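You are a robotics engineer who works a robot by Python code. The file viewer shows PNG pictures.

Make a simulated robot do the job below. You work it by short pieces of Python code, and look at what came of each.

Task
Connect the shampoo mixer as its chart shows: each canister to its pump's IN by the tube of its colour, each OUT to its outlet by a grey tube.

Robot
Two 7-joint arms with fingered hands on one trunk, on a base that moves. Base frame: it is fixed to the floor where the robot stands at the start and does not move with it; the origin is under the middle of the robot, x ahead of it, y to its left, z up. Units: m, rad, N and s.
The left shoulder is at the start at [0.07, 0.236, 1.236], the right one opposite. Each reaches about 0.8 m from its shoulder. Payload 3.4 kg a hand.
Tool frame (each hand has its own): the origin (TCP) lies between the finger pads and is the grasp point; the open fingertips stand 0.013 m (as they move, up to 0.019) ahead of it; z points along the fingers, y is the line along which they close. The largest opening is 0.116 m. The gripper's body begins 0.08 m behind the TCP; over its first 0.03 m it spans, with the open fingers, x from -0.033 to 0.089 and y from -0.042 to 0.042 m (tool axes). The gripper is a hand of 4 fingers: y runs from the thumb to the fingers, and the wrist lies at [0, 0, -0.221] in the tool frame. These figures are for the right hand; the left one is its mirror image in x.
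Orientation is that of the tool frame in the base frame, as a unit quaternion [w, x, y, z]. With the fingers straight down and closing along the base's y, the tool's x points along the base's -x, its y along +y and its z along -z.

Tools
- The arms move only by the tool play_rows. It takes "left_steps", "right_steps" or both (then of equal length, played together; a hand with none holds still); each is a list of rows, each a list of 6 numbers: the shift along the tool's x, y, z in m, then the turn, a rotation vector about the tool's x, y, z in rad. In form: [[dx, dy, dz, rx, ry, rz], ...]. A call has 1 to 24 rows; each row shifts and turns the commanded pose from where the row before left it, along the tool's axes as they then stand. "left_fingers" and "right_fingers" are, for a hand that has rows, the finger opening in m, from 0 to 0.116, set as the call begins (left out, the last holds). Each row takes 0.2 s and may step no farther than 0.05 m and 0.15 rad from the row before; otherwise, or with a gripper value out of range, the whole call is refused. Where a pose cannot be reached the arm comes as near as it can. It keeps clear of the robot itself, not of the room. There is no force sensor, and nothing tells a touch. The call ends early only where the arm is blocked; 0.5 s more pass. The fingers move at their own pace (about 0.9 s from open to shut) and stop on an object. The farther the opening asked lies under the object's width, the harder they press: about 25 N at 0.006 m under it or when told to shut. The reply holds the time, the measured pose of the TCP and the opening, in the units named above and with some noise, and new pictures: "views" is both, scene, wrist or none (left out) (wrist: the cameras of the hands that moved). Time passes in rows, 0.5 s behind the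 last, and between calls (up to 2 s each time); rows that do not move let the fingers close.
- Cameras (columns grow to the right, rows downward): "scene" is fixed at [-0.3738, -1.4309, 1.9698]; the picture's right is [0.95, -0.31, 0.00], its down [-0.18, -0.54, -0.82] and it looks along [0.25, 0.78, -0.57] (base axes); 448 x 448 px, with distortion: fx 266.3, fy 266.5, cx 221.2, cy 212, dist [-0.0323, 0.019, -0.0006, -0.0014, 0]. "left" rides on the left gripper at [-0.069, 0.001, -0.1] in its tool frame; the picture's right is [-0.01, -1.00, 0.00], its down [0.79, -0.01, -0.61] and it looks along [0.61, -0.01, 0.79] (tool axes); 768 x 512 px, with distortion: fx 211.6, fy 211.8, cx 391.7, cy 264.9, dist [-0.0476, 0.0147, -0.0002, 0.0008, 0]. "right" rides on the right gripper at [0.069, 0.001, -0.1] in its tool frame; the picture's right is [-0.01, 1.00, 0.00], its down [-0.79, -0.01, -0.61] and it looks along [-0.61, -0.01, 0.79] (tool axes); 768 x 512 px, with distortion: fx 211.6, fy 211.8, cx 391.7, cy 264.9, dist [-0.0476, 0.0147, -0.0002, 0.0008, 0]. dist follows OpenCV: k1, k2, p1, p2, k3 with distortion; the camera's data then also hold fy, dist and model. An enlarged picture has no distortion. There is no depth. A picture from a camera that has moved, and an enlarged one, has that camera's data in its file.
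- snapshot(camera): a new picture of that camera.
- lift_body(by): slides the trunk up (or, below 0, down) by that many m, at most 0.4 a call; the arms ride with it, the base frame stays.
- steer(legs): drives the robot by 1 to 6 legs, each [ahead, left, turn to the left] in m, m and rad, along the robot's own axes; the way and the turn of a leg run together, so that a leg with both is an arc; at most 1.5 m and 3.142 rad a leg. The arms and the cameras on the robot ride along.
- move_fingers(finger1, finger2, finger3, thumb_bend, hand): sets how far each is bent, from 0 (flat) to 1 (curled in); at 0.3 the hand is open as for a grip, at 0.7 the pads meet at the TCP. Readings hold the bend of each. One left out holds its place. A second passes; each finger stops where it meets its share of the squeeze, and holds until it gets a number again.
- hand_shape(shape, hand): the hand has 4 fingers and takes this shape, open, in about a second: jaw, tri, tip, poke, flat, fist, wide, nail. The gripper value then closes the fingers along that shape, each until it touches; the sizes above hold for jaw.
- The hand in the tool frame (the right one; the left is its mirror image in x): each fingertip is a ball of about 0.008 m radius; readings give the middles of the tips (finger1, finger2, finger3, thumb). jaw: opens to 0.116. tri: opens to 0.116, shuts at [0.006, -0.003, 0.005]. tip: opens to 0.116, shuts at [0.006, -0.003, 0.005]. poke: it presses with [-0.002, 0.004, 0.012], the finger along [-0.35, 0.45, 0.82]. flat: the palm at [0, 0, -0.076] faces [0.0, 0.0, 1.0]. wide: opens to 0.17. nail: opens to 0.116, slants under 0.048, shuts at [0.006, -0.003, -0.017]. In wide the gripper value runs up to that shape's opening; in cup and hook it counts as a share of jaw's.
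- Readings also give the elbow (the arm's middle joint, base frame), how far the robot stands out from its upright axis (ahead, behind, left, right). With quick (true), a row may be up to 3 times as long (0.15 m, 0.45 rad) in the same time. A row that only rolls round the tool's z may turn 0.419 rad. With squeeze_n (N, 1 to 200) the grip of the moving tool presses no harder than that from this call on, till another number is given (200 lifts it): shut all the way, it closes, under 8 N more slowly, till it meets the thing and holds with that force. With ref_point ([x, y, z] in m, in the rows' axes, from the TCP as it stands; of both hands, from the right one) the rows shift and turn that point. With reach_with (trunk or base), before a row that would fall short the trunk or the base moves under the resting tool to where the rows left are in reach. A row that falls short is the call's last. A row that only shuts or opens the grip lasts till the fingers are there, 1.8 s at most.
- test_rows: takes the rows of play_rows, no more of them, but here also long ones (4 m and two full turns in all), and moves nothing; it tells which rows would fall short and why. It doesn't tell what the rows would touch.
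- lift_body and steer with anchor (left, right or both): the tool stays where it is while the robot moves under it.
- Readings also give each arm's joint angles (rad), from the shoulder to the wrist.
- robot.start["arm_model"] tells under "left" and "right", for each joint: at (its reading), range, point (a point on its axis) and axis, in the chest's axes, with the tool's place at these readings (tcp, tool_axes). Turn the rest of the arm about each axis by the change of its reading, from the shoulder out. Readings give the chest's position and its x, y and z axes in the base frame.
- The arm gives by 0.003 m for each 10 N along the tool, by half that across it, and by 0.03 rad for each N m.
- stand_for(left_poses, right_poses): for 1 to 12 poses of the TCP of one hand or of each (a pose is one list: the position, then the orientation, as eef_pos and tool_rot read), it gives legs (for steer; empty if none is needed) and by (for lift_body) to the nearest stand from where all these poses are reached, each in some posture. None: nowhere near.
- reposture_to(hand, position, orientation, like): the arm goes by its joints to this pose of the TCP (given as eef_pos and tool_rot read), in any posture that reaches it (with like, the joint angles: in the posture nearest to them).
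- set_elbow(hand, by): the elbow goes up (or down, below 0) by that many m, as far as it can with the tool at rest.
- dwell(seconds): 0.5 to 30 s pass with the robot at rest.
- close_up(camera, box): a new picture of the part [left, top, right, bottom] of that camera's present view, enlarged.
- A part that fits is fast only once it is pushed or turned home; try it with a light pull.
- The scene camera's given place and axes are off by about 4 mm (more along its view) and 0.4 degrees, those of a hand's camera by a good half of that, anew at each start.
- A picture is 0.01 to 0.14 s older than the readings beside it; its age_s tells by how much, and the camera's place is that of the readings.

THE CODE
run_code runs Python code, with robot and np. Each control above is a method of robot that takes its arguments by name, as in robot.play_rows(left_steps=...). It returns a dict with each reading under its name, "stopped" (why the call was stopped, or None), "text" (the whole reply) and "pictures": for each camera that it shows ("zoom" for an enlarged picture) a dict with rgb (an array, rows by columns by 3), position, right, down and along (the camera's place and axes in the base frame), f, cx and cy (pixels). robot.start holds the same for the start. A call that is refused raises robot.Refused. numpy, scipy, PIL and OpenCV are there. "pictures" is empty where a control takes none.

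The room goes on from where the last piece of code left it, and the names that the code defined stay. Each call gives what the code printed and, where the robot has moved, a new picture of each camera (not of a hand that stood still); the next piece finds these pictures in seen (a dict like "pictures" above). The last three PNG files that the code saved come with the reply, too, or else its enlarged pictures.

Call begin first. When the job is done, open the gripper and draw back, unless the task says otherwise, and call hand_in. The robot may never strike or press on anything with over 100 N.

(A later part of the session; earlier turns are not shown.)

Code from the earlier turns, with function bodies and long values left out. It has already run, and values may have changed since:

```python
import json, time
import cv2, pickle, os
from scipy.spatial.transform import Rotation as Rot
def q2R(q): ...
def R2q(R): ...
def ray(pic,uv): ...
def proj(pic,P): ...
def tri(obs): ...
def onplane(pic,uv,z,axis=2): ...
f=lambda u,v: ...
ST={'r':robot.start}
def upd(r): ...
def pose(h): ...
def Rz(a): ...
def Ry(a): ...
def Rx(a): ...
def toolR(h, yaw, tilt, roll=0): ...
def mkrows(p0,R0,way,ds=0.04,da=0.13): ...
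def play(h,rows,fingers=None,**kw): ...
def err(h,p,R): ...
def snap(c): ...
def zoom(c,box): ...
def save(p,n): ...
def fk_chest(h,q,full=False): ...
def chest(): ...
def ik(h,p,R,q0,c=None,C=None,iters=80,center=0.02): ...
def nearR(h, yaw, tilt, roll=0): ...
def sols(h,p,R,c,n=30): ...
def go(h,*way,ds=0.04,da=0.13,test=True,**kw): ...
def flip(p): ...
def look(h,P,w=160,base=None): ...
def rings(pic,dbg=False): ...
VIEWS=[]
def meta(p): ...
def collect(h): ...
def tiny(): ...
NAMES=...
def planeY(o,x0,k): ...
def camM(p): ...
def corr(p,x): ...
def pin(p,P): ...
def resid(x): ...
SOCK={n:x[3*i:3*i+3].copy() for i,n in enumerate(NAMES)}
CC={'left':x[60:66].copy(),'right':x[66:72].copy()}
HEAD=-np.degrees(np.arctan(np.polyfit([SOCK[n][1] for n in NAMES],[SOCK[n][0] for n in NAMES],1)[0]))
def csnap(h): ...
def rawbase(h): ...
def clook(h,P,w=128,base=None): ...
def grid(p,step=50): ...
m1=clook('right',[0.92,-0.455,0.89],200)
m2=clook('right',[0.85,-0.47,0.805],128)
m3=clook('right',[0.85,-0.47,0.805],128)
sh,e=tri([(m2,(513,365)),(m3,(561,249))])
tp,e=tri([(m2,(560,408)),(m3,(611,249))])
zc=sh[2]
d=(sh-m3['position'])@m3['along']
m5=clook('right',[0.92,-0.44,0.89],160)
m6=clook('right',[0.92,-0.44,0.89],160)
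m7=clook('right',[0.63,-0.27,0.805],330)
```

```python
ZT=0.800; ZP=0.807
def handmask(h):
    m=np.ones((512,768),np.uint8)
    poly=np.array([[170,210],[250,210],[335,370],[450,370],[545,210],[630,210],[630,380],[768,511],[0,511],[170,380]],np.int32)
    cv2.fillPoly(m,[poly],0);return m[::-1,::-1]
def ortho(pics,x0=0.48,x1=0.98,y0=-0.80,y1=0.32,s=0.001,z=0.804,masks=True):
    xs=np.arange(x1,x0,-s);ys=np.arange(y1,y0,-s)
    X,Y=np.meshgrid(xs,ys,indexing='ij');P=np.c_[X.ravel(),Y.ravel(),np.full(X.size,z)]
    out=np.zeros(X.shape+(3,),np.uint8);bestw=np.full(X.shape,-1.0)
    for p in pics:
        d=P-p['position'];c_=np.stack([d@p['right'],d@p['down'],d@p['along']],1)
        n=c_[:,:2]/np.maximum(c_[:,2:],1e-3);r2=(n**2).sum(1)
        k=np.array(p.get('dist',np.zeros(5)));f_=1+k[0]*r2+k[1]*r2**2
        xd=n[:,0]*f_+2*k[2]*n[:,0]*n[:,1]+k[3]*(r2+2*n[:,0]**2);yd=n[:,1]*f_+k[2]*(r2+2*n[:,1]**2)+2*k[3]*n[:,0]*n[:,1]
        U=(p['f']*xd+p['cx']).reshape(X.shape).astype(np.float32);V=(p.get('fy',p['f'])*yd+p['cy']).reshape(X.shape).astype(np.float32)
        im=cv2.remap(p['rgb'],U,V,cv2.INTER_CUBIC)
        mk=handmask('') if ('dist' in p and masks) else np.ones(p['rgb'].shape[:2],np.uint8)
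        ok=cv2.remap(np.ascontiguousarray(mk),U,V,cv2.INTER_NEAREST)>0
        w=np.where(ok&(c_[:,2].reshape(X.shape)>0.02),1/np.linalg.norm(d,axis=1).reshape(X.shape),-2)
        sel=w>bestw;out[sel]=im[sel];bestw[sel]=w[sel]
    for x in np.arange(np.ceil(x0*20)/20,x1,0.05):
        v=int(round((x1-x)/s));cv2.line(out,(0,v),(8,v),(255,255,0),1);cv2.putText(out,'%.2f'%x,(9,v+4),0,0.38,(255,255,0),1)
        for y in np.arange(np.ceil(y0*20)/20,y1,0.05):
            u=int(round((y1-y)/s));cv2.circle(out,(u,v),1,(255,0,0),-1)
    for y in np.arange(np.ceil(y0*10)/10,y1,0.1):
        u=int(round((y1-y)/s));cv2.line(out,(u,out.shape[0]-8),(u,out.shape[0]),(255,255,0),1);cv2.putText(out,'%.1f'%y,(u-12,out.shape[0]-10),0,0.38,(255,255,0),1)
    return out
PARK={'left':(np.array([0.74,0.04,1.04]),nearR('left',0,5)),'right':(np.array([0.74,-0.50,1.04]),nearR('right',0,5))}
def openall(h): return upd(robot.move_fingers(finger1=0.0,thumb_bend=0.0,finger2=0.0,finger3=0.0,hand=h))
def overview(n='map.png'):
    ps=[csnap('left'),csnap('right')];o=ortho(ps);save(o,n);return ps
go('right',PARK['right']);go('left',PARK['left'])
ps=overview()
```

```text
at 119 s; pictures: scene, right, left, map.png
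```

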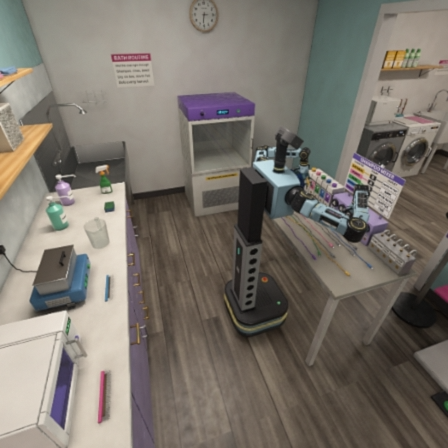

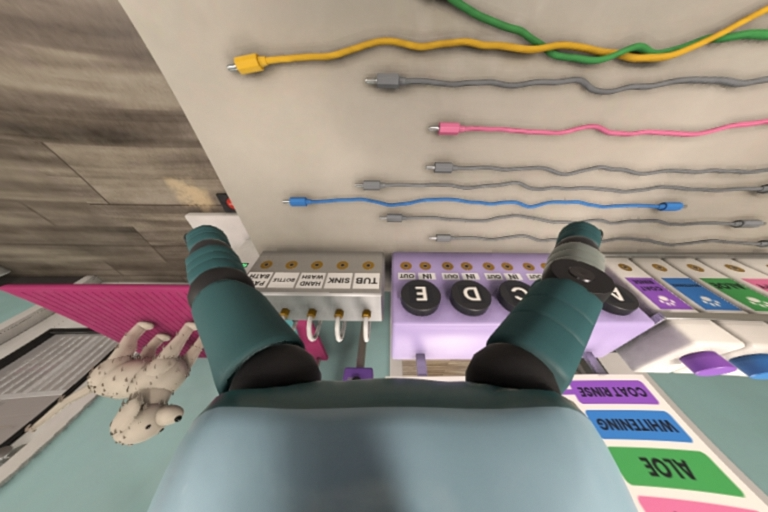

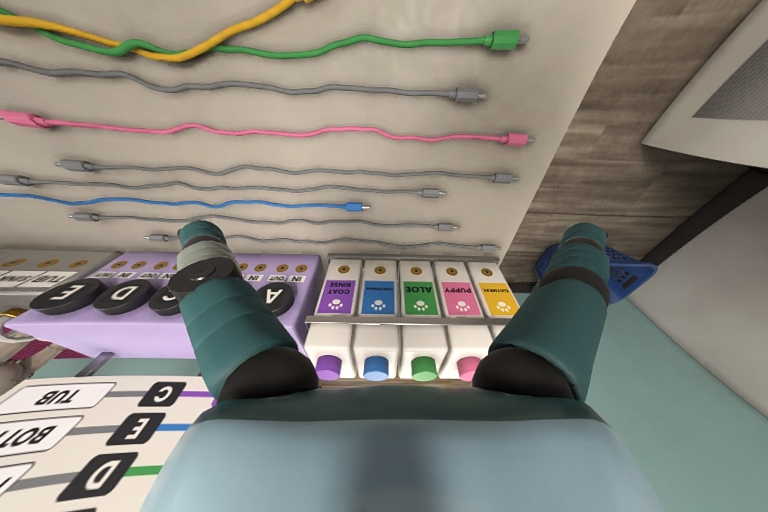

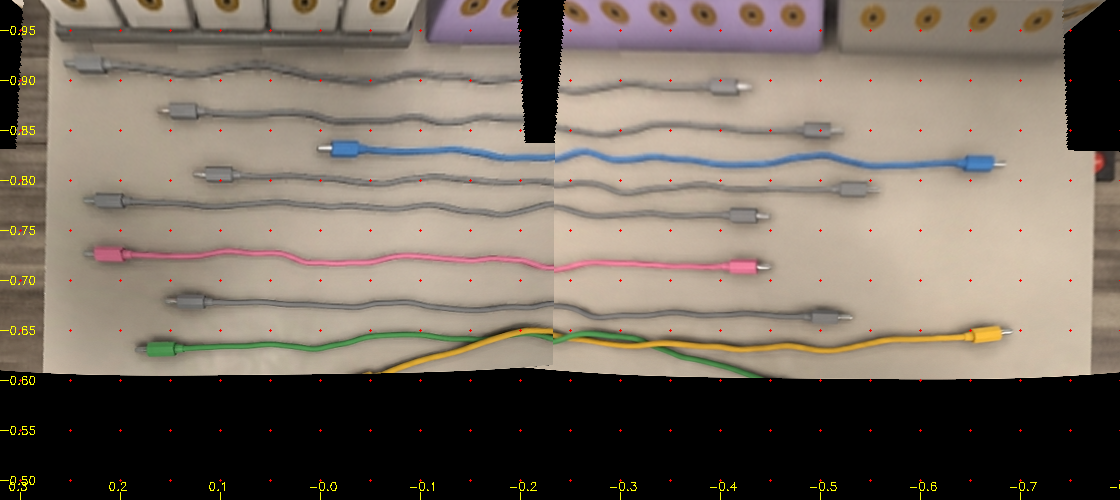

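```python
from scipy.optimize import minimize
from scipy.ndimage import map_coordinates
BL,BR,PL,PR=0.026,0.007,0.014,0.0028
an=np.radians(22.5+45*np.arange(8));OCT=np.c_[np.cos(an),np.sin(an)]*BR/np.cos(np.radians(22.5))
BODY=np.array([[a,u,v] for a in (0,-BL) for u,v in OCT])
an=np.radians(np.arange(0,360,30));CI=np.c_[np.cos(an),np.sin(an)]
PINP=np.array([[a,u*r_,v*r_] for a,r_ in ((0,PR),(PL-0.0025,PR),(PL-0.0008,PR*0.7),(PL,PR*0.2)) for u,v in CI])
RELP=np.array([[a,u*r_,v*r_] for a,r_ in ((-BL,0.0043),(-BL-0.008,0.0035)) for u,v in CI])
def pj(p,P):
    d=np.atleast_2d(P)-p['position'];z=d@p['along'];return np.c_[p['f']*(d@p['right'])/z+p['cx'],p['f']*(d@p['down'])/z+p['cy']]
def plugR(yaw,pitch=0,roll=0): return Rz(yaw)@Ry(-pitch)@Rx(roll)
def hull(U): return U[cv2.convexHull(U.astype(np.float32),returnPoints=False)[:,0]]
def samp(H,n):
    E=np.roll(H,-1,0)-H;L=np.linalg.norm(E,axis=1);cs=np.r_[0,np.cumsum(L)];t=(np.arange(n)+.5)/n*cs[-1]
    i=np.searchsorted(cs,t)-1;P=H[i]+E[i]*((t-cs[i])/L[i])[:,None];N=np.c_[E[i,1],-E[i,0]]/L[i][:,None]
    N*=np.sign(((P-H.mean(0))*N).sum(1))[:,None];return P,N
def inside(H,P,m=0):
    E=np.roll(H,-1,0)-H;N=np.c_[E[:,1],-E[:,0]];N/=np.linalg.norm(N,axis=1,keepdims=True)+1e-9
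    N*=np.sign(((H-H.mean(0))*N).sum(1))[:,None]
    return (((P[:,None]-H[None])*N[None]).sum(2)<m).all(1)
def contour(p,S,R):
    Hb=hull(pj(p,S+BODY@R.T));Hp=hull(pj(p,S+PINP@R.T));Hr=hull(pj(p,S+RELP@R.T))
    Pb,Nb=samp(Hb,120);Pp,Np_=samp(Hp,40);Pr,Nr=samp(Hr,30)
    kb=~inside(Hp,Pb)&~inside(Hr,Pb);kp=~inside(Hb,Pp)
    return np.r_[Pb[kb],Pp[kp]],np.r_[Nb[kb],Np_[kp]],(Hb,Hp,Hr)
def feat(p,sig):
    im=p['rgb'].astype(np.float32)+8;L=np.log(im);g=L.mean(2,keepdims=True)
    F=np.concatenate([g*0.6,(L-g)*2.5],2);return cv2.GaussianBlur(F,(0,0),sig)
def score(F,P,N,d,mask=None):
    a=P+N*d;b=P-N*d
    A=np.stack([map_coordinates(F[...,k],[a[:,1],a[:,0]],order=1,mode='nearest')-map_coordinates(F[...,k],[b[:,1],b[:,0]],order=1,mode='nearest') for k in range(4)],1)
    s=np.sqrt(np.minimum(np.linalg.norm(A,axis=1),0.6))
    if mask is not None:
        w=map_coordinates(mask,[P[:,1],P[:,0]],order=1,mode='nearest');return (s*w).sum()/(w.sum()+1e-6)
    return s.mean()
def draw(p,S,R,col=(255,0,0),im=None):
    im=p['rgb'].copy() if im is None else im
    P,N,Hs=contour(p,S,R)
    for u in P[::2]: cv2.circle(im,(int(round(u[0])),int(round(u[1]))),1,col,-1)
    return im
def fit_table(p,S0,yaw0,rng_=0.005,ryaw=10,z=None,pitch=0):
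    z=ZP if z is None else z
    F=feat(p,4);c_=[]
    for dx in np.arange(-rng_,rng_+1e-6,0.001):
        for dy in np.arange(-rng_,rng_+1e-6,0.001):
            for dw in np.arange(-ryaw,ryaw+.1,5):
                x=np.array([S0[0]+dx,S0[1]+dy,yaw0+dw]);P,N,_=contour(p,np.array([x[0],x[1],z]),plugR(x[2],pitch));c_.append((score(F,P,N,5),x))
    c_.sort(key=lambda t:-t[0]);res=[]
    F2=feat(p,2);F1=feat(p,1.2);sc=np.array([1e-3,1e-3,3])
    for s,x in c_[:4]:
        for Fi,d in ((F2,3),(F1,2)):
            f=lambda y:-score(Fi,*contour(p,np.array([y[0]*1e-3,y[1]*1e-3,z]),plugR(y[2]*3,pitch))[:2],d)
            y0=x/sc;o=minimize(f,y0,method='Nelder-Mead',options=dict(initial_simplex=y0+np.r_[np.zeros((1,3)),np.eye(3)*0.5],xatol=0.02,fatol=1e-4));x=o.x*sc
        res.append((-o.fun,x))
    s,x=max(res,key=lambda t:t[0]);return np.array([x[0],x[1],z]),x[2],s
def tipT(h): return np.array([0.019 if h=='left' else -0.019,0,0.005])
def tcp_for(h,G,R): return np.array(G)-R@tipT(h)
def pinchpt(h):
    p,R=pose(h);return p+R@tipT(h)
R=nearR('right',-91,0);G=np.array([0.80,-0.50,0.90])
go('right',([0.74,-0.48,0.98],R),(tcp_for('right',G,R),R));upd(robot.dwell(seconds=0.5))
p=clook('right',[0.85,-0.50,ZP]);t0=time.time()
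S_,yw,s=fit_table(p,[0.85,-0.509],-91);print(S_,yw,s,time.time()-t0)
save(draw(p,S_,plugR(yw)),'a.png');print(ST['r']['right_joint angles'])
```

```text
[ 0.8512 -0.5084  0.807 ] -91.50777034859071 0.40329709649086 2.0946147441864014
[1.086, 0.843, -1.267, 1.618, 1.25, -1.515, 0.754]
at 124 s; pictures: scene, right, a.png
```

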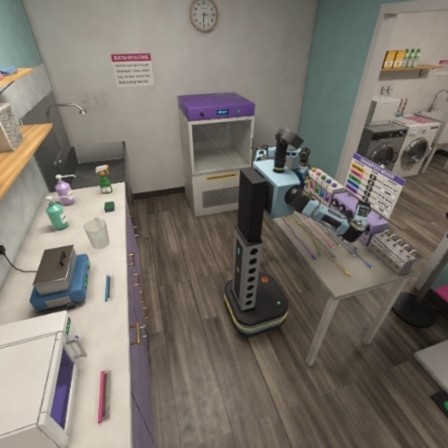

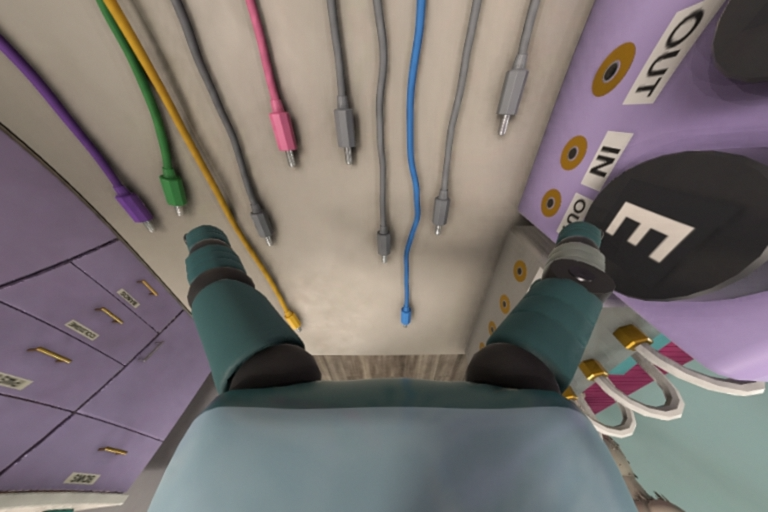

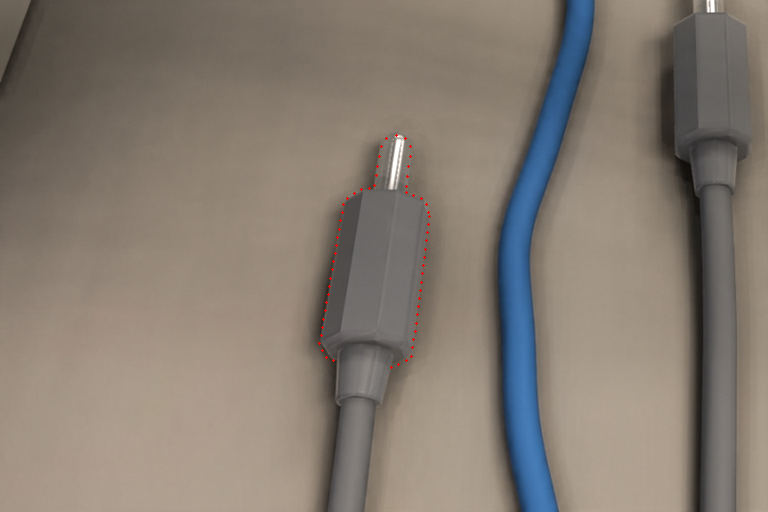

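```python
def tipT(h): return np.array([0.019 if h=='left' else -0.019,0,0.0045])
def fingers(h,front=None,rear=None,wait=0.5):
    a={}
    if front is not None: a.update(finger2=front,finger3=front)
    if rear is not None: a.update(finger1=rear,thumb_bend=rear)
    r=upd(robot.move_fingers(hand=h,**a))
    if wait: r=upd(robot.dwell(seconds=wait))
    return r
def fstate(h):
    r=ST['r'];print(h,'bend',r[h+'_bend'],'tips',r[h+'_fingertips'])
fingers('right',0.61,0.61,1.5);fstate('right')
go('left',([0.68,-0.28,0.92],nearR('left',-50,15)))
R=nearR('right',yw,0);ax=plugR(yw)[:,0];G=S_-0.018*ax+[0,0,0.03]
go('right',(tcp_for('right',G,R),R),ds=0.02);upd(robot.dwell(seconds=0.5))
p=clook('right',S_,150);S2,yw2,s=fit_table(p,S_,yw,0.002,5);print(S2,yw2,s)
save(draw(p,S2,plugR(yw2)),'a.png')
pl=clook('left',G+[0,0,0.03],260);save(pl,'b.png');print(pinchpt('right'),G)
```

```text
right bend [0.59, 0.59, 0.53, 0.61] tips [[0.0193, 0.0236, 0.0054], [-0.0191, 0.0237, 0.0055], [-0.0195, -0.0312, 0.0095], [0.0194, -0.0216, 0.0049]]
go err (array([-0.0007, -0.0014,  0.0029]), array([ 0.1367, -0.0192,  0.0356]))
[ 0.8516 -0.5096  0.807 ] -91.32328456200793 0.4513963460922241
[ 0.8521 -0.49    0.8366] [ 0.8517 -0.4904  0.837 ]
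at 131 s; pictures: scene, right, left, a.png, b.png
```

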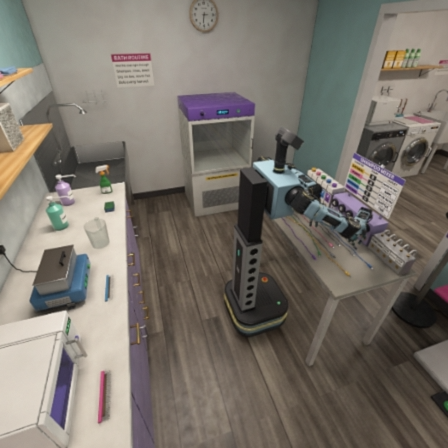

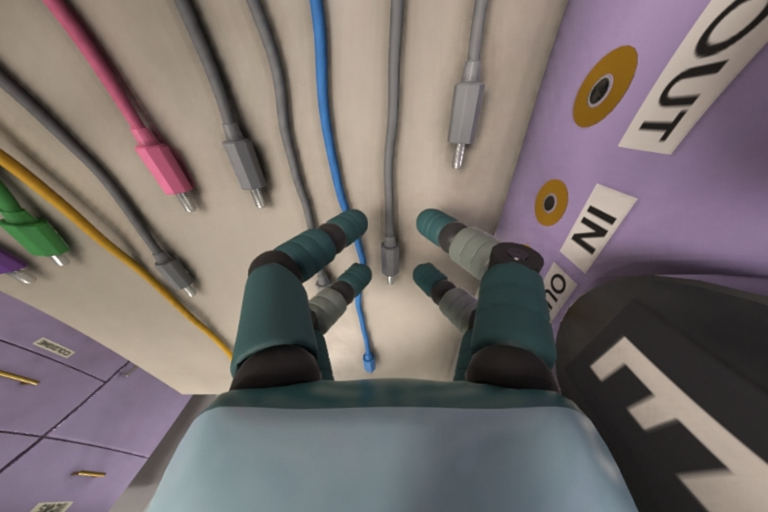

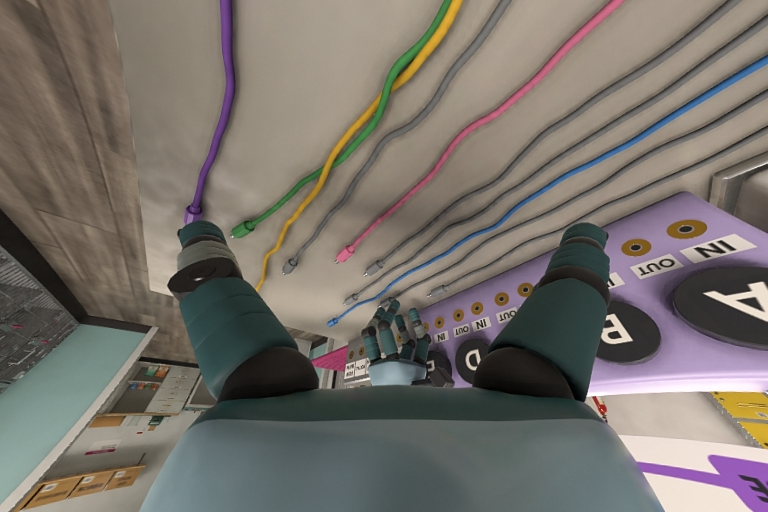

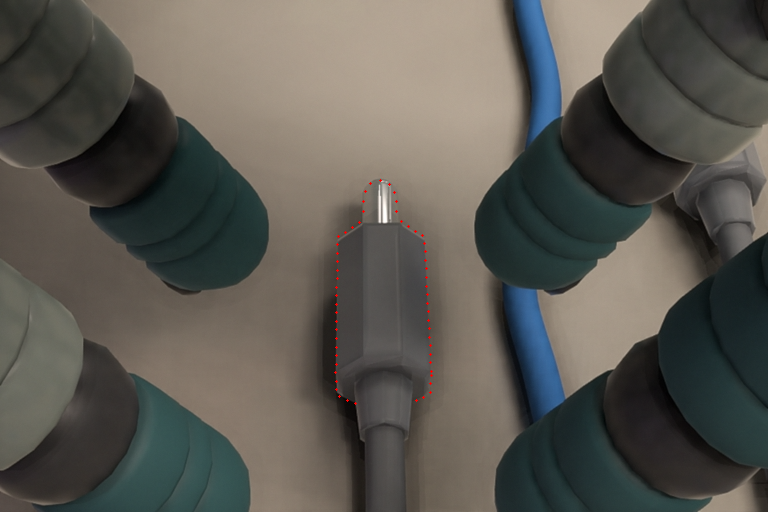

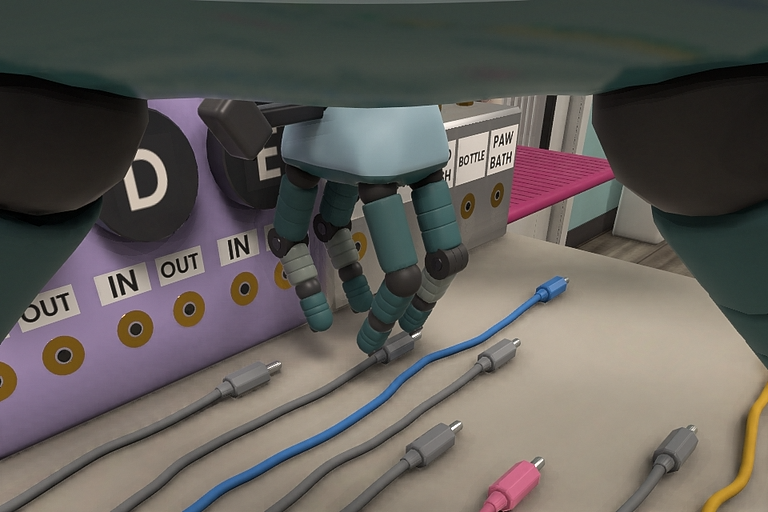

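```python
TC={}
for h in ['left','right']:
    ps_=[];Rs=[]
    for v in VIEWS:
        if v['h']!=h: continue
        p_,R_=v['pose'];ps_.append(R_.T@(v['pic']['position']-p_));Rs.append(R_.T@camM(v['pic']))
    print(h,np.mean(ps_,0),np.std(ps_,0),np.degrees(Rot.from_matrix(np.array(Rs)@Rot.from_matrix(Rs).mean().as_matrix().T).as_rotvec().std(0)))
    M=Rot.from_matrix(Rs).mean().as_matrix();t=np.mean(ps_,0)+M@CC[h][:3];M=M@Rot.from_rotvec(CC[h][3:]).as_matrix()@np.diag([-1,-1,1.])
    TC[h]=(t,M)
def toolof(p,h):
    t,M=TC[h];R=camM(p)@M.T;return p['position']-R@t,R
def mv(h,pic,*way,ds=0.02,da=0.13,**kw):
    p0,R0=toolof(pic,h);return play(h,mkrows(p0,R0,way,ds,da),**kw)
def rel(h,d,n=None,ds=0.01,**kw):
    p0,R0=pose(h);d=np.array(d,float);n=n or max(1,int(np.ceil(np.linalg.norm(d)/ds-1e-9)))
    return play(h,[[float(x) for x in R0.T@d/n]+[0,0,0]]*n,**kw)
def fingers(h,front=None,rear=None,maxw=6):
    a={}
    if front is not None: a.update(finger2=front,finger3=front)
    if rear is not None: a.update(finger1=rear,thumb_bend=rear)
    r=upd(robot.move_fingers(hand=h,**a))
    for i in range(maxw):
        t0=np.array(r[h+'_fingertips']);r=upd(robot.dwell(seconds=0.5))
        if np.abs(np.array(r[h+'_fingertips'])-t0).max()<0.0008: break
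    return r
fingers('right',0.62,0.62);fstate('right')
p=clook('right',S2,150);S2,yw2,s=fit_table(p,S2,yw2,0.001,0);print(S2,yw2,s,toolof(p,'right')[0],pose('right')[0])
R=nearR('right',yw2,0);ax=plugR(yw2)[:,0];G=S2-0.018*ax;G[2]=0.8100
mv('right',p,(tcp_for('right',G,R),R),ds=0.008);upd(robot.dwell(seconds=0.5));fstate('right');print(pinchpt('right'),G)
p=clook('right',S2-0.013*ax,128);save(draw(p,S2,plugR(yw2)),'a.png')
pl=clook('left',G,128);save(pl,'b.png')
```

```text
left [-0.0692  0.0002 -0.0988] [0.0008 0.001  0.0013] [0.0856 0.0755 0.0852]
right [ 0.0687  0.0014 -0.1   ] [0.001  0.001  0.0005] [0.0691 0.0375 0.0585]
right bend [0.62, 0.62, 0.62, 0.63] tips [[0.0192, 0.02, 0.0054], [-0.0191, 0.0201, 0.0042], [-0.0189, -0.019, 0.0049], [0.0193, -0.02, 0.0049]]
[ 0.8517 -0.5096  0.807 ] -91.43455724671506 0.45023906230926514 [ 0.853  -0.4694  0.8417] [ 0.8526 -0.4711  0.8412]
right bend [0.62, 0.62, 0.62, 0.63] tips [[0.0192, 0.02, 0.0054], [-0.0191, 0.0201, 0.0042], [-0.0189, -0.019, 0.0049], [0.0193, -0.02, 0.0049]]
[ 0.8496 -0.494   0.8109] [ 0.8521 -0.4916  0.81  ]
at 135 s; pictures: scene, right, a.png, b.png
```

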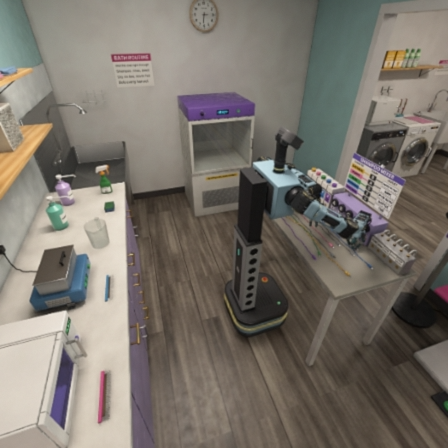

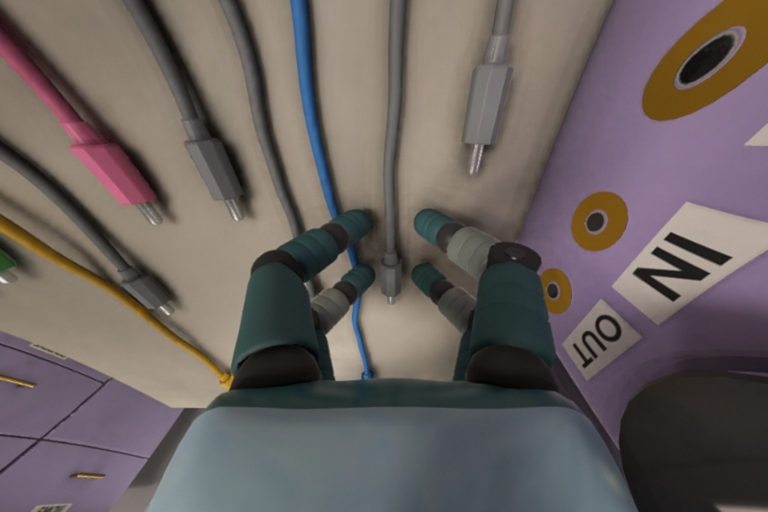

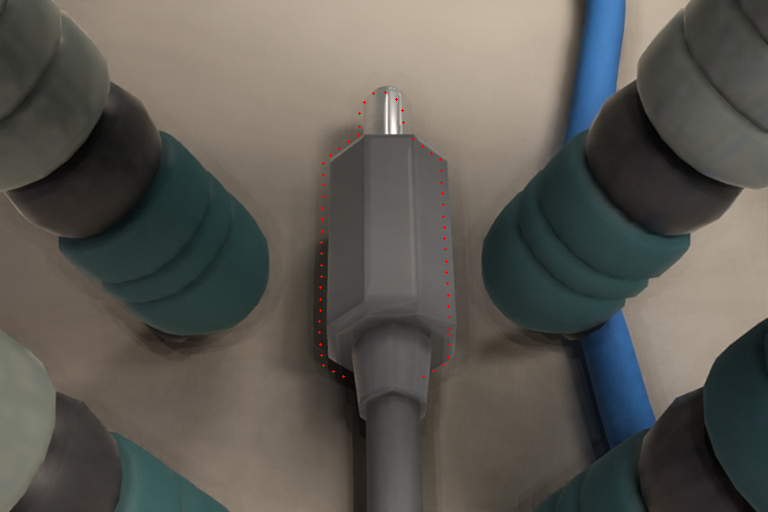

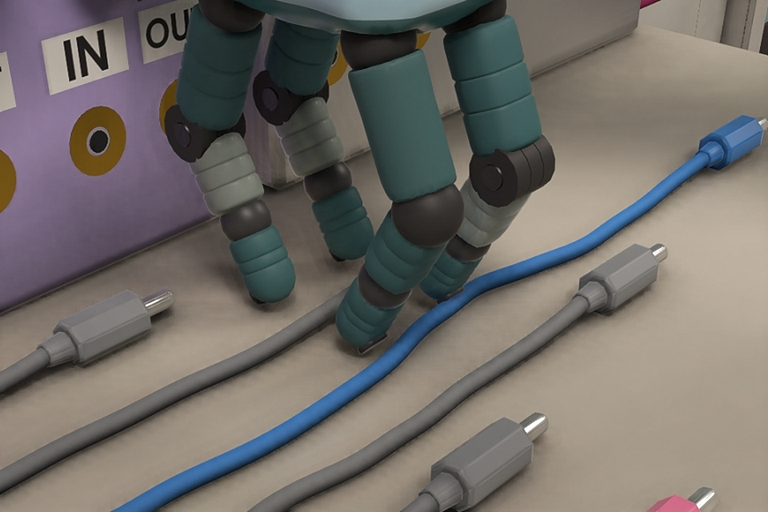

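```python
r=robot.snapshot(camera='right');print(r.keys(),r['text'])
for i in range(6):
    r=upd(robot.dwell(seconds=0.5));a=csnap('right');b=clook('right',S2-0.013*ax,128)
    S3,y3,s=fit_table(b,S2,yw2,0.001,0)
    pt,Rt=toolof(b,'right')
    print(r['time'],np.array(r['right_eef_pos']),toolof(a,'right')[0],pt,'plug',S3,round(y3,2),'in tool',Rt.T@(S3-pt),r['chest position'])
r=upd(robot.play_rows(right_steps=[[0]*6],views='wrist'))
print(np.array(r['right_eef_pos']),toolof(flip(corr(r['pictures']['right'],CC['right'])),'right')[0])
tiny()
```

```text
dict_keys(['stopped', 'text', 'taken', 'pictures']) taken
135.0 [ 0.8502 -0.475   0.8153] [ 0.8517 -0.4724  0.8163] [ 0.8517 -0.4724  0.8163] plug [ 0.8509 -0.5102  0.807 ] -91.57 in tool [-0.0378  0.0002  0.0096] [0.3039, -0.2443, 1.2363]
135.5 [ 0.8502 -0.475   0.8153] [ 0.8517 -0.4724  0.8163] [ 0.8517 -0.4724  0.8163] plug [ 0.8508 -0.5102  0.807 ] -91.7 in tool [-0.0378  0.0002  0.0096] [0.3039, -0.2443, 1.2363]
136.1 [ 0.8502 -0.475   0.8153] [ 0.8517 -0.4724  0.8163] [ 0.8517 -0.4724  0.8163] plug [ 0.8509 -0.5102  0.807 ] -91.58 in tool [-0.0378  0.0002  0.0096] [0.3039, -0.2443, 1.2363]
136.6 [ 0.8502 -0.475   0.8153] [ 0.8517 -0.4724  0.8163] [ 0.8517 -0.4724  0.8163] plug [ 0.8508 -0.5102  0.807 ] -91.64 in tool [-0.0378  0.0002  0.0096] [0.3039, -0.2443, 1.2363]
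137.1 [ 0.8502 -0.475   0.8153] [ 0.8517 -0.4724  0.8163] [ 0.8517 -0.4724  0.8163] plug [ 0.8509 -0.5102  0.807 ] -91.6 in tool [-0.0378  0.0002  0.0096] [0.3039, -0.2443, 1.2363]
137.6 [ 0.8502 -0.475   0.8153] [ 0.8517 -0.4724  0.8163] [ 0.8517 -0.4724  0.8163] plug [ 0.8509 -0.5102  0.807 ] -91.6 in tool [-0.0377  0.0002  0.0096] [0.3039, -0.2443, 1.2363]
[ 0.8502 -0.475   0.8153] [ 0.8517 -0.4724  0.8163]
at 138 s; pictures: scene, t.png
```

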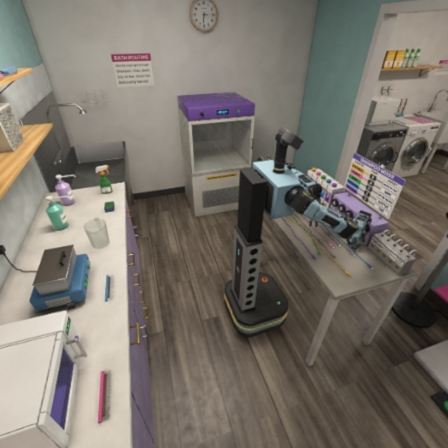

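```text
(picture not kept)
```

```python
def inplug(h,S0,yaw0,w=128,r_=0.001,ry=0,z=None):
    b=clook(h,S0-0.013*plugR(yaw0)[:,0],w);S3,y3,s=fit_table(b,S0,yaw0,r_,ry,z=z);return b,S3,y3,s
ims=[]
b0=snap('right');u=proj(b0,pose('right')[0]+pose('right')[1]@tipT('right'));BOXR=[u[0]-64,u[1]-40,u[0]+64,u[1]+45.3];print(BOXR)
for i in range(6):
    if i: rel('right',[0,0,-0.001])
    r=upd(robot.dwell(seconds=0.5))
    b=flip(corr(zoom('right',BOXR),CC['right']));pt,Rt=toolof(b,'right')
    pl=clook('left',[0.852,-0.475,0.81],128)
    # plug tip row in the picture
    S3,y3,s=fit_table(b,S3,y3,0.001,0)
    print(i,'z read',r['right_eef_pos'][2],'z pic',round(pt[2],4),'px',pj(b,S3)[0].round(1),'tips z',[t[2] for t in r['right_fingertips']],[t[1] for t in r['right_fingertips']])
    ims.append(pl['rgb'][170:370,220:520])
save(np.vstack([np.hstack(ims[:3]),np.hstack(ims[3:])]),'a.png');save(b,'b.png')
```

```text
[np.float64(324.7612292248534), np.float64(236.7318987888724), np.float64(452.7612292248534), np.float64(322.0318987888724)]
0 z read 0.8153 z pic 0.8163 px [369.6 191.3] tips z [0.0054, 0.0042, 0.0049, 0.0049] [0.02, 0.0201, -0.019, -0.02]
1 z read 0.8151 z pic 0.8141 px [368.2 184.1] tips z [0.0054, 0.0042, 0.0037, 0.0049] [0.02, 0.0201, -0.019, -0.02]
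2 z read 0.8139 z pic 0.8138 px [367.4 181.9] tips z [0.0054, 0.0042, 0.0037, 0.0049] [0.02, 0.0201, -0.019, -0.02]
3 z read 0.8138 z pic 0.8137 px [366.9 190.8] tips z [0.0054, 0.0042, 0.0037, 0.0049] [0.02, 0.0201, -0.019, -0.02]
4 z read 0.8136 z pic 0.8141 px [366.9 189.4] tips z [0.0054, 0.0042, 0.0037, 0.0049] [0.0198, 0.0201, -0.019, -0.02]
5 z read 0.8139 z pic 0.8138 px [366.7 187.9] tips z [0.0035, 0.0042, 0.0035, 0.0046] [0.0196, 0.0201, -0.0191, -0.0199]
at 143 s; pictures: scene, a.png, b.png
```

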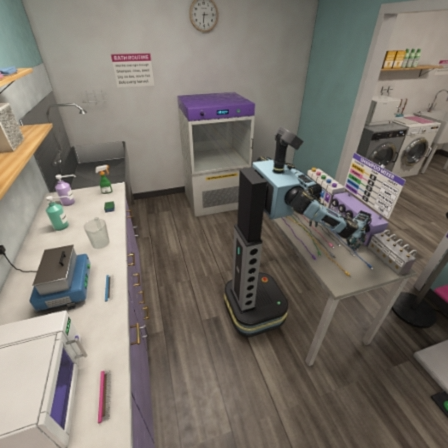

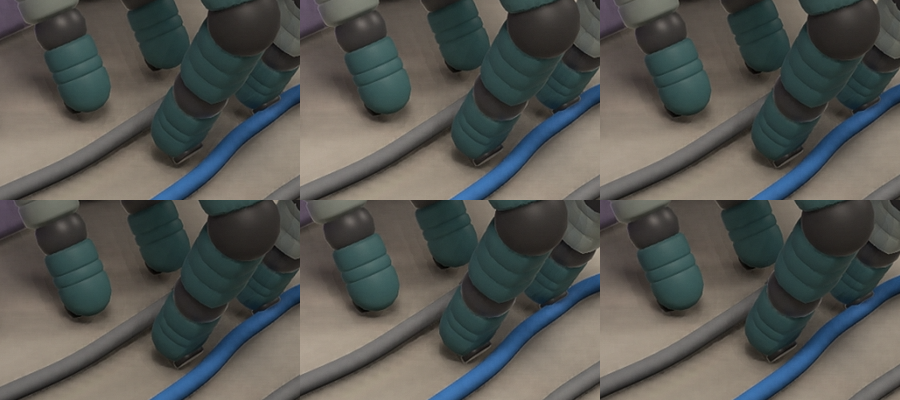

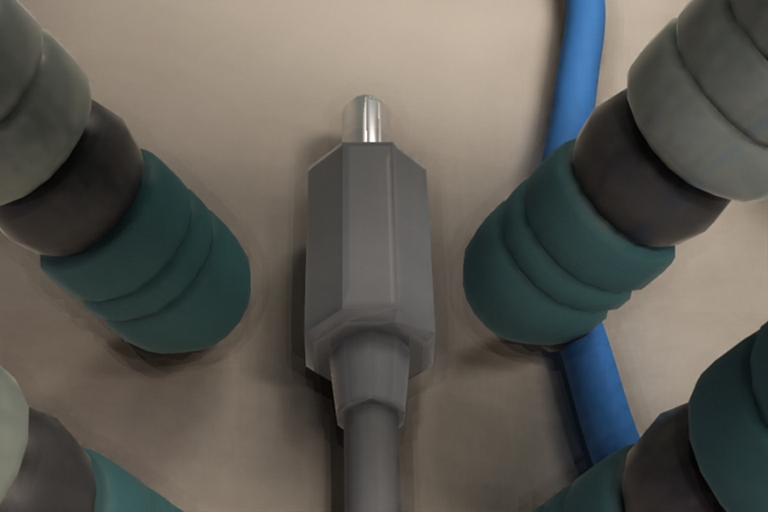

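```python
ZP=0.808;ZT=0.801
rel('right',[0,0,0.0038]);upd(robot.dwell(seconds=0.5));print(pose('right')[0])
def hview(h): return flip(corr(zoom(h,BOXR),CC[h]))
b1=hview('right')
fingers('right',front=0.70);fstate('right')
b2=hview('right')
rel('right',[0,0,0.02],ds=0.005);upd(robot.dwell(seconds=0.5));fstate('right')
b3=hview('right')
save(np.hstack([b['rgb'][:,184:584] for b in (b1,b2,b3)]),'a.png')
pl=clook('left',pinchpt('right'),128);save(pl,'b.png')
```

```text
[ 0.8512 -0.4752  0.8147]
right bend [0.62, 0.64, 0.68, 0.62] tips [[0.019, 0.0212, 0.0054], [-0.0195, 0.0149, 0.0076], [-0.0192, -0.0099, 0.006], [0.0187, -0.0194, 0.0048]]
right bend [0.62, 0.61, 0.7, 0.62] tips [[0.019, 0.0212, 0.0054], [-0.0189, 0.0178, 0.0097], [-0.0192, -0.0069, 0.0053], [0.0187, -0.0194, 0.0048]]
at 149 s; pictures: scene, right, a.png, b.png
```

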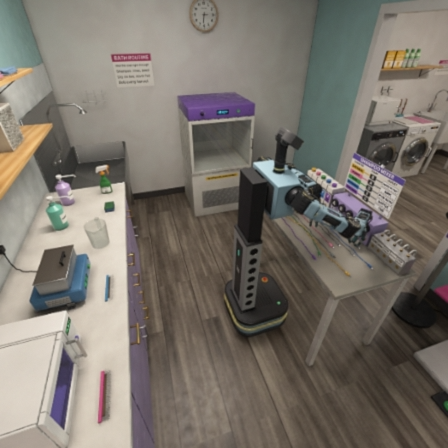

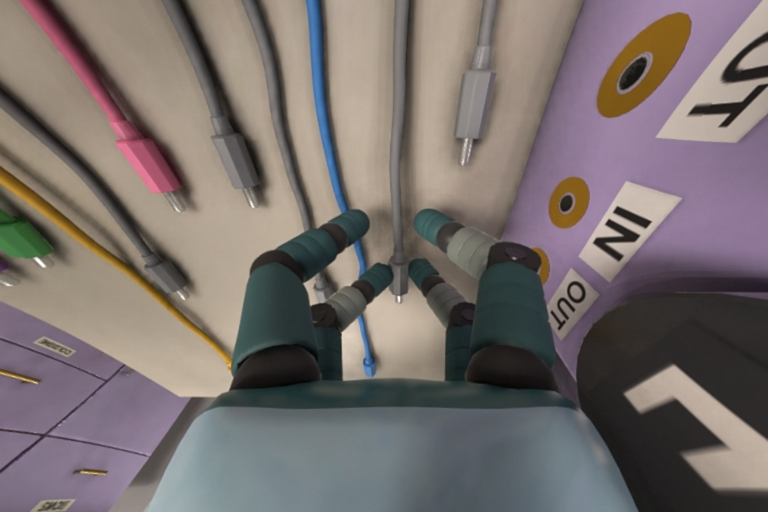

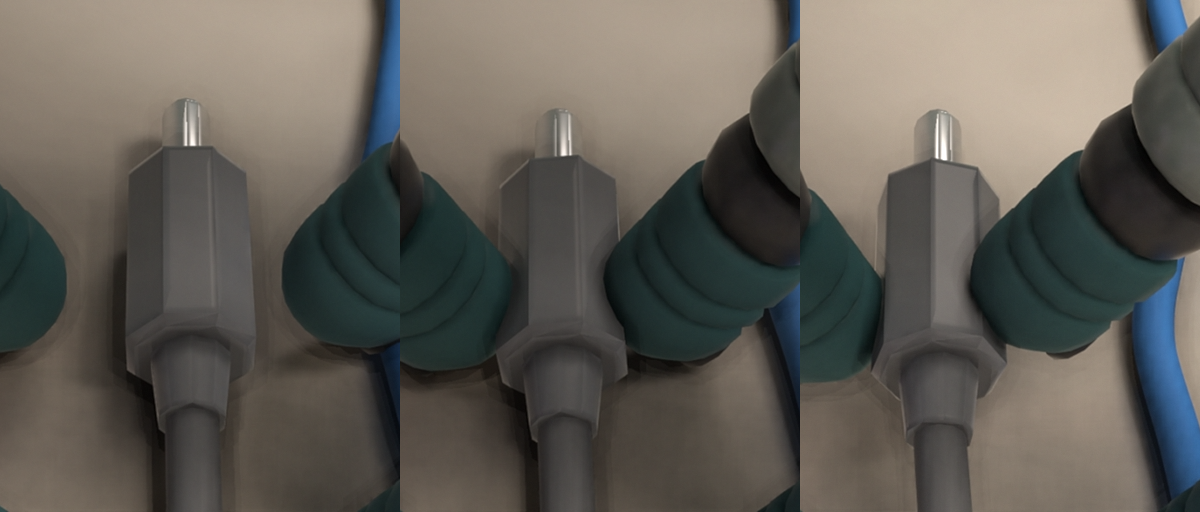

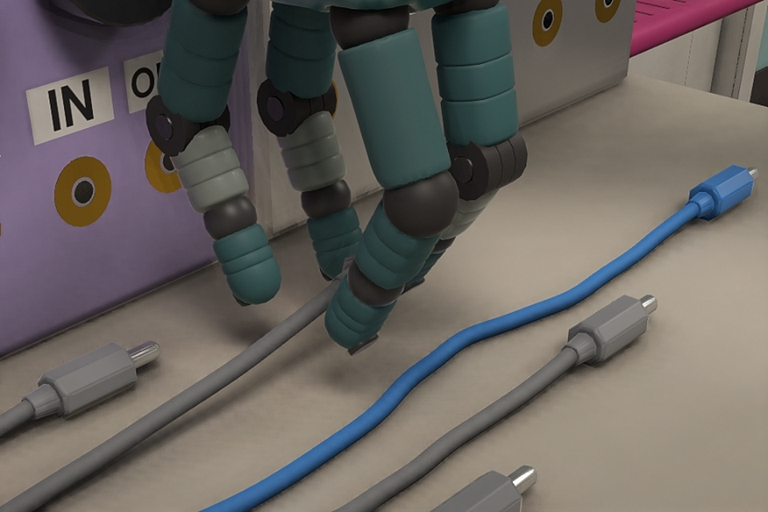

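```python
def gp(h,*way,**kw):
    # waypoints for the pinch point: (G, yaw, tilt)
    W=[]
    for w in way:
        R=nearR(h,w[1],w[2]);W.append((tcp_for(h,w[0],R),R))
    return go(h,*W,**kw)
gp('right',([0.84,-0.50,0.86],-91,0),([0.82,-0.62,0.86],-70,0),ds=0.015,da=0.08)
b1=hview('right');fstate('right')
gp('right',([0.82,-0.66,0.85],-35,0),([0.86,-0.6405,0.848],HEAD,0),ds=0.015,da=0.08)
upd(robot.dwell(seconds=0.5));b2=hview('right');fstate('right')
save(np.hstack([b['rgb'][:,184:584] for b in (b1,b2)]),'a.png')
go('left',([0.74,-0.36,0.93],nearR('left',-55,20)))
pl=clook('left',pinchpt('right'),128);save(pl,'b.png')
```

```text
right bend [0.62, 0.68, 0.71, 0.62] tips [[0.019, 0.0212, 0.0054], [-0.0192, 0.0088, 0.0081], [-0.0196, -0.0064, 0.004], [0.0187, -0.0194, 0.0048]]
right bend [0.62, 0.69, 0.7, 0.62] tips [[0.019, 0.0212, 0.0054], [-0.0187, 0.0079, 0.008], [-0.0191, -0.0084, 0.0041], [0.0187, -0.0194, 0.0048]]
at 157 s; pictures: scene, right, left, a.png, b.png
```

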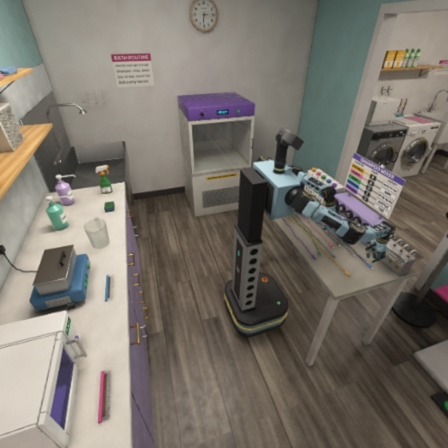

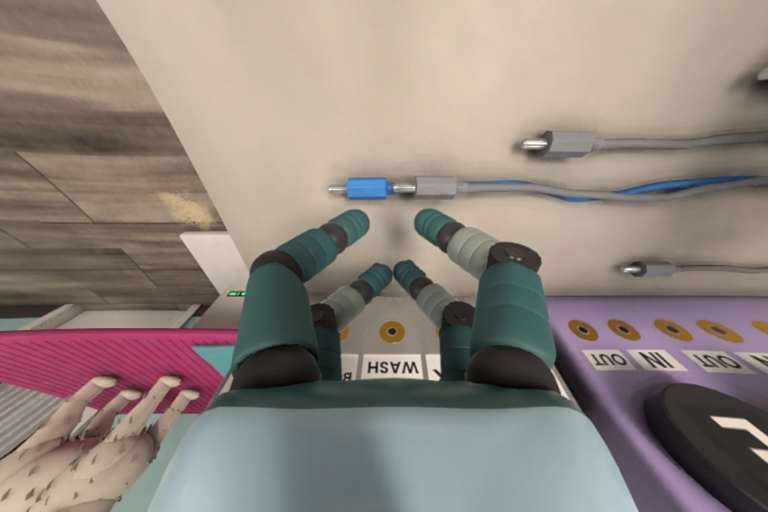

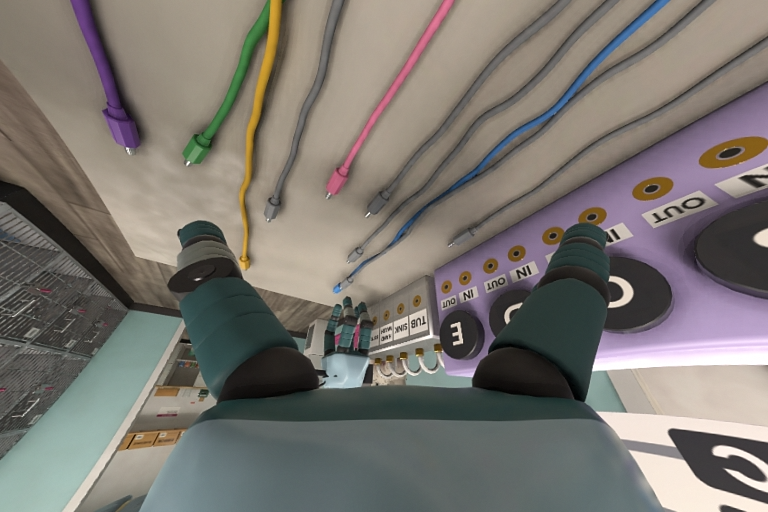

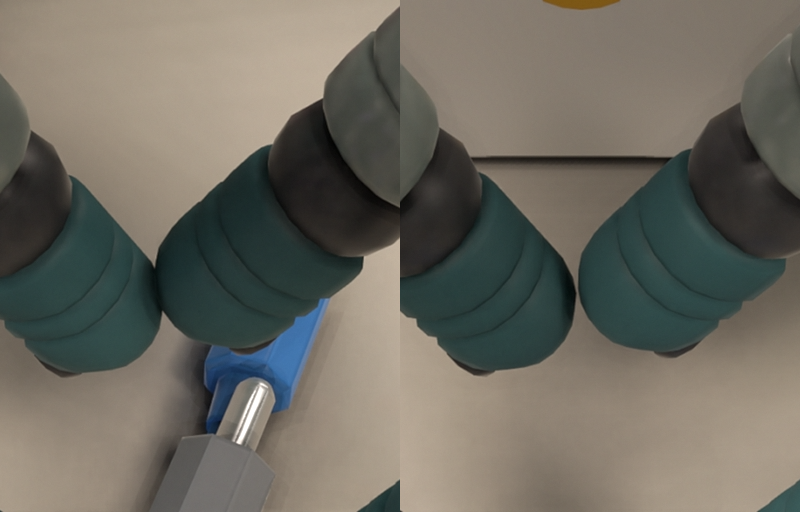

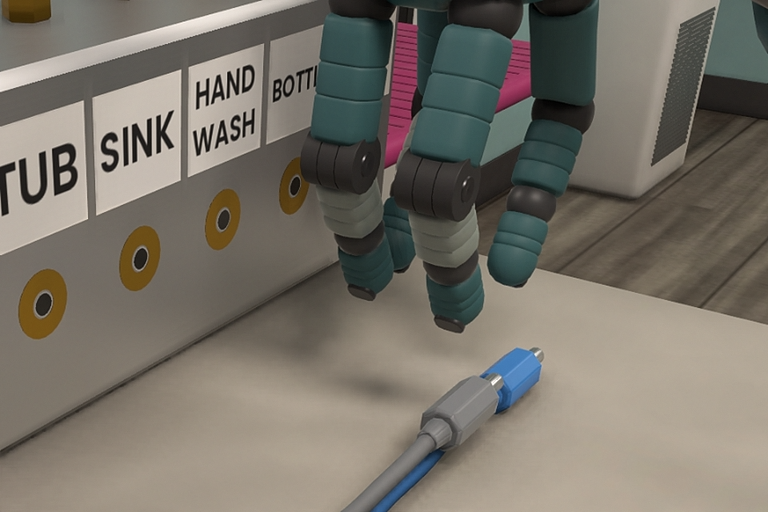

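```python
for b in [0.62,0.65,0.66,0.67,0.68,0.62]:
    fingers('right',front=b);print(b,end=' ');fstate('right')
gp('right',([0.82,-0.62,0.87],-40,0),([0.815,-0.615,0.845],-91,0),ds=0.02)
upd(robot.dwell(seconds=0.5))
p=clook('right',[0.815,-0.62,0.81],150);save(grid(p),'a.png')
pl=clook('left',[0.815,-0.62,0.81],128);save(grid(pl),'b.png')
```

```text
0.62 right bend [0.62, 0.62, 0.62, 0.62] tips [[0.019, 0.0212, 0.0054], [-0.0183, 0.0199, 0.0036], [-0.019, -0.019, 0.0051], [0.0187, -0.0194, 0.0048]]
0.65 right bend [0.62, 0.65, 0.65, 0.62] tips [[0.019, 0.0212, 0.0054], [-0.0185, 0.0166, 0.0042], [-0.0186, -0.0155, 0.0054], [0.0187, -0.0194, 0.0048]]
0.66 right bend [0.62, 0.66, 0.66, 0.62] tips [[0.019, 0.0212, 0.0054], [-0.0186, 0.0141, 0.0041], [-0.0193, -0.0138, 0.0054], [0.0187, -0.0194, 0.0048]]
0.67 right bend [0.62, 0.67, 0.67, 0.62] tips [[0.019, 0.0212, 0.0054], [-0.0186, 0.0134, 0.0048], [-0.0193, -0.0122, 0.004], [0.0187, -0.0194, 0.0048]]
0.68 right bend [0.62, 0.68, 0.68, 0.62] tips [[0.019, 0.0212, 0.0054], [-0.0197, 0.0112, 0.004], [-0.0194, -0.0108, 0.0044], [0.0187, -0.0194, 0.0048]]
0.62 right bend [0.62, 0.62, 0.62, 0.62] tips [[0.019, 0.0212, 0.0054], [-0.0186, 0.0202, 0.004], [-0.0193, -0.0197, 0.0049], [0.0187, -0.0194, 0.0048]]
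at 170 s; pictures: scene, right, a.png, b.png
```

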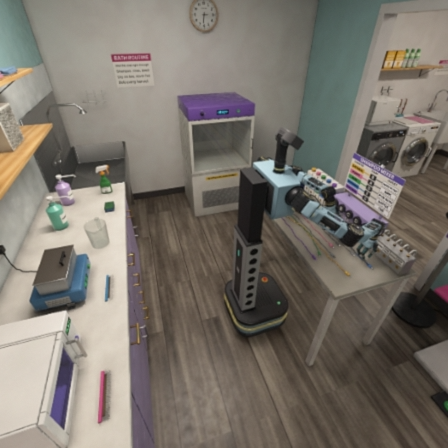

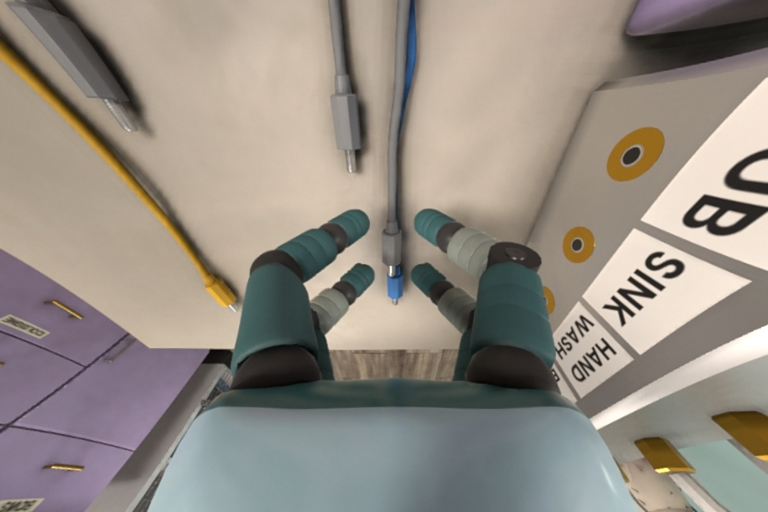

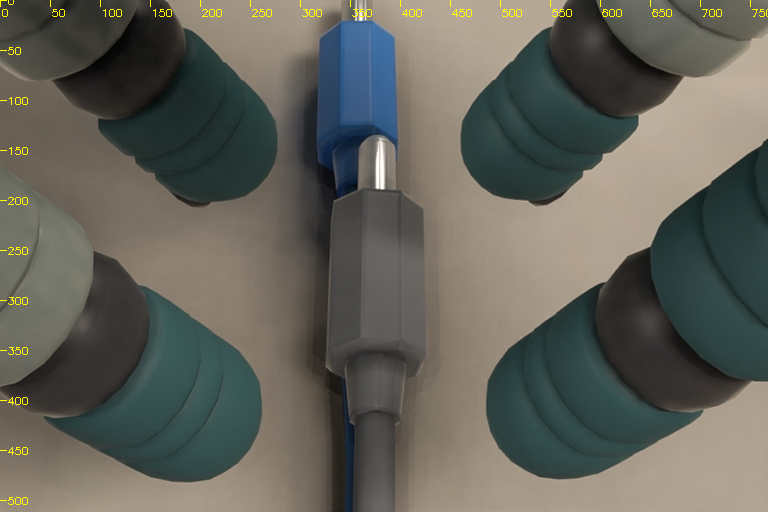

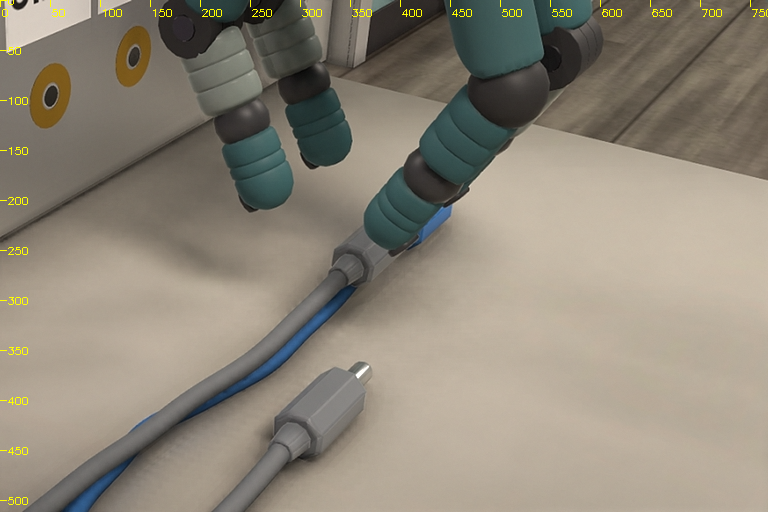

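```python
def fit_free(pics,x0,masks=None,prior=None,steps=((3,4),(1.5,2.5)),sig0=None):
    # x=[Sx,Sy,Sz,yaw,pitch,roll] base frame
    sc=np.array([1e-3]*3+[3,3,10]);x=np.array(x0,float)
    for sg,d in steps:
        Fs=[feat(p,sg) for p in pics]
        def f(y):
            x=y*sc;R=plugR(*x[3:])
            s=np.mean([score(F,*contour(p,x[:3],R)[:2],d,None if masks is None else masks[i]) for i,(F,p) in enumerate(zip(Fs,pics))])
            return -s+(prior(x) if prior else 0)
        for rep in range(2):
            y0=x/sc;o=minimize(f,y0,method='Nelder-Mead',options=dict(initial_simplex=y0+np.r_[np.zeros((1,6)),np.eye(6)*0.6],xatol=0.02,fatol=1e-4));x=o.x*sc
    return x,-o.fun
S0=onplane(p,(378,215),0.813);print(S0)
S3,y3,s=fit_table(p,S0,-91,0.003,5,z=0.813);print(S3,y3,s)
P1,_=tri([(p,(376,372)),(pl,(352,266))]);print('rear face',P1,_)
save(draw(p,S3,plugR(y3)),'a.png')
R=nearR('right',y3,0);ax=plugR(y3)[:,0];G=S3-0.016*ax;G[2]=0.8125
mv('right',p,(tcp_for('right',G+[0,0,0.015],R),R),(tcp_for('right',G,R),R),ds=0.008);upd(robot.dwell(seconds=0.5))
b1=hview('right');print(toolof(b1,'right')[0])
fingers('right',front=0.665);fstate('right');b2=hview('right')
rel('right',[0,0,0.005]);upd(robot.dwell(seconds=0.5));fstate('right');b3=hview('right')
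upd(robot.dwell(seconds=8));fstate('right');b4=hview('right')
save(np.hstack([b['rgb'][:,220:540] for b in (b1,b2,b3,b4)]),'b.png')
```

```text
[ 0.8152 -0.6251  0.813 ]
[ 0.8154 -0.6252  0.813 ] -92.09724792432232 0.4637466371059418
rear face [ 0.8151 -0.5964  0.8164] [array([ 8.2, -6. ]), array([-4.7,  1. ])]
[ 0.8171 -0.5895  0.817 ]
right bend [0.62, 0.66, 0.65, 0.62] tips [[0.019, 0.0212, 0.0054], [-0.0191, 0.0149, 0.0032], [-0.0192, -0.015, 0.0054], [0.0187, -0.0194, 0.0048]]
right bend [0.62, 0.66, 0.65, 0.62] tips [[0.019, 0.0212, 0.0054], [-0.0191, 0.0149, 0.0032], [-0.0192, -0.015, 0.0054], [0.0187, -0.0194, 0.0048]]
right bend [0.62, 0.66, 0.65, 0.62] tips [[0.019, 0.0212, 0.0054], [-0.0191, 0.0149, 0.0032], [-0.0192, -0.015, 0.0054], [0.0187, -0.0194, 0.0048]]
at 183 s; pictures: scene, right, a.png, b.png
```

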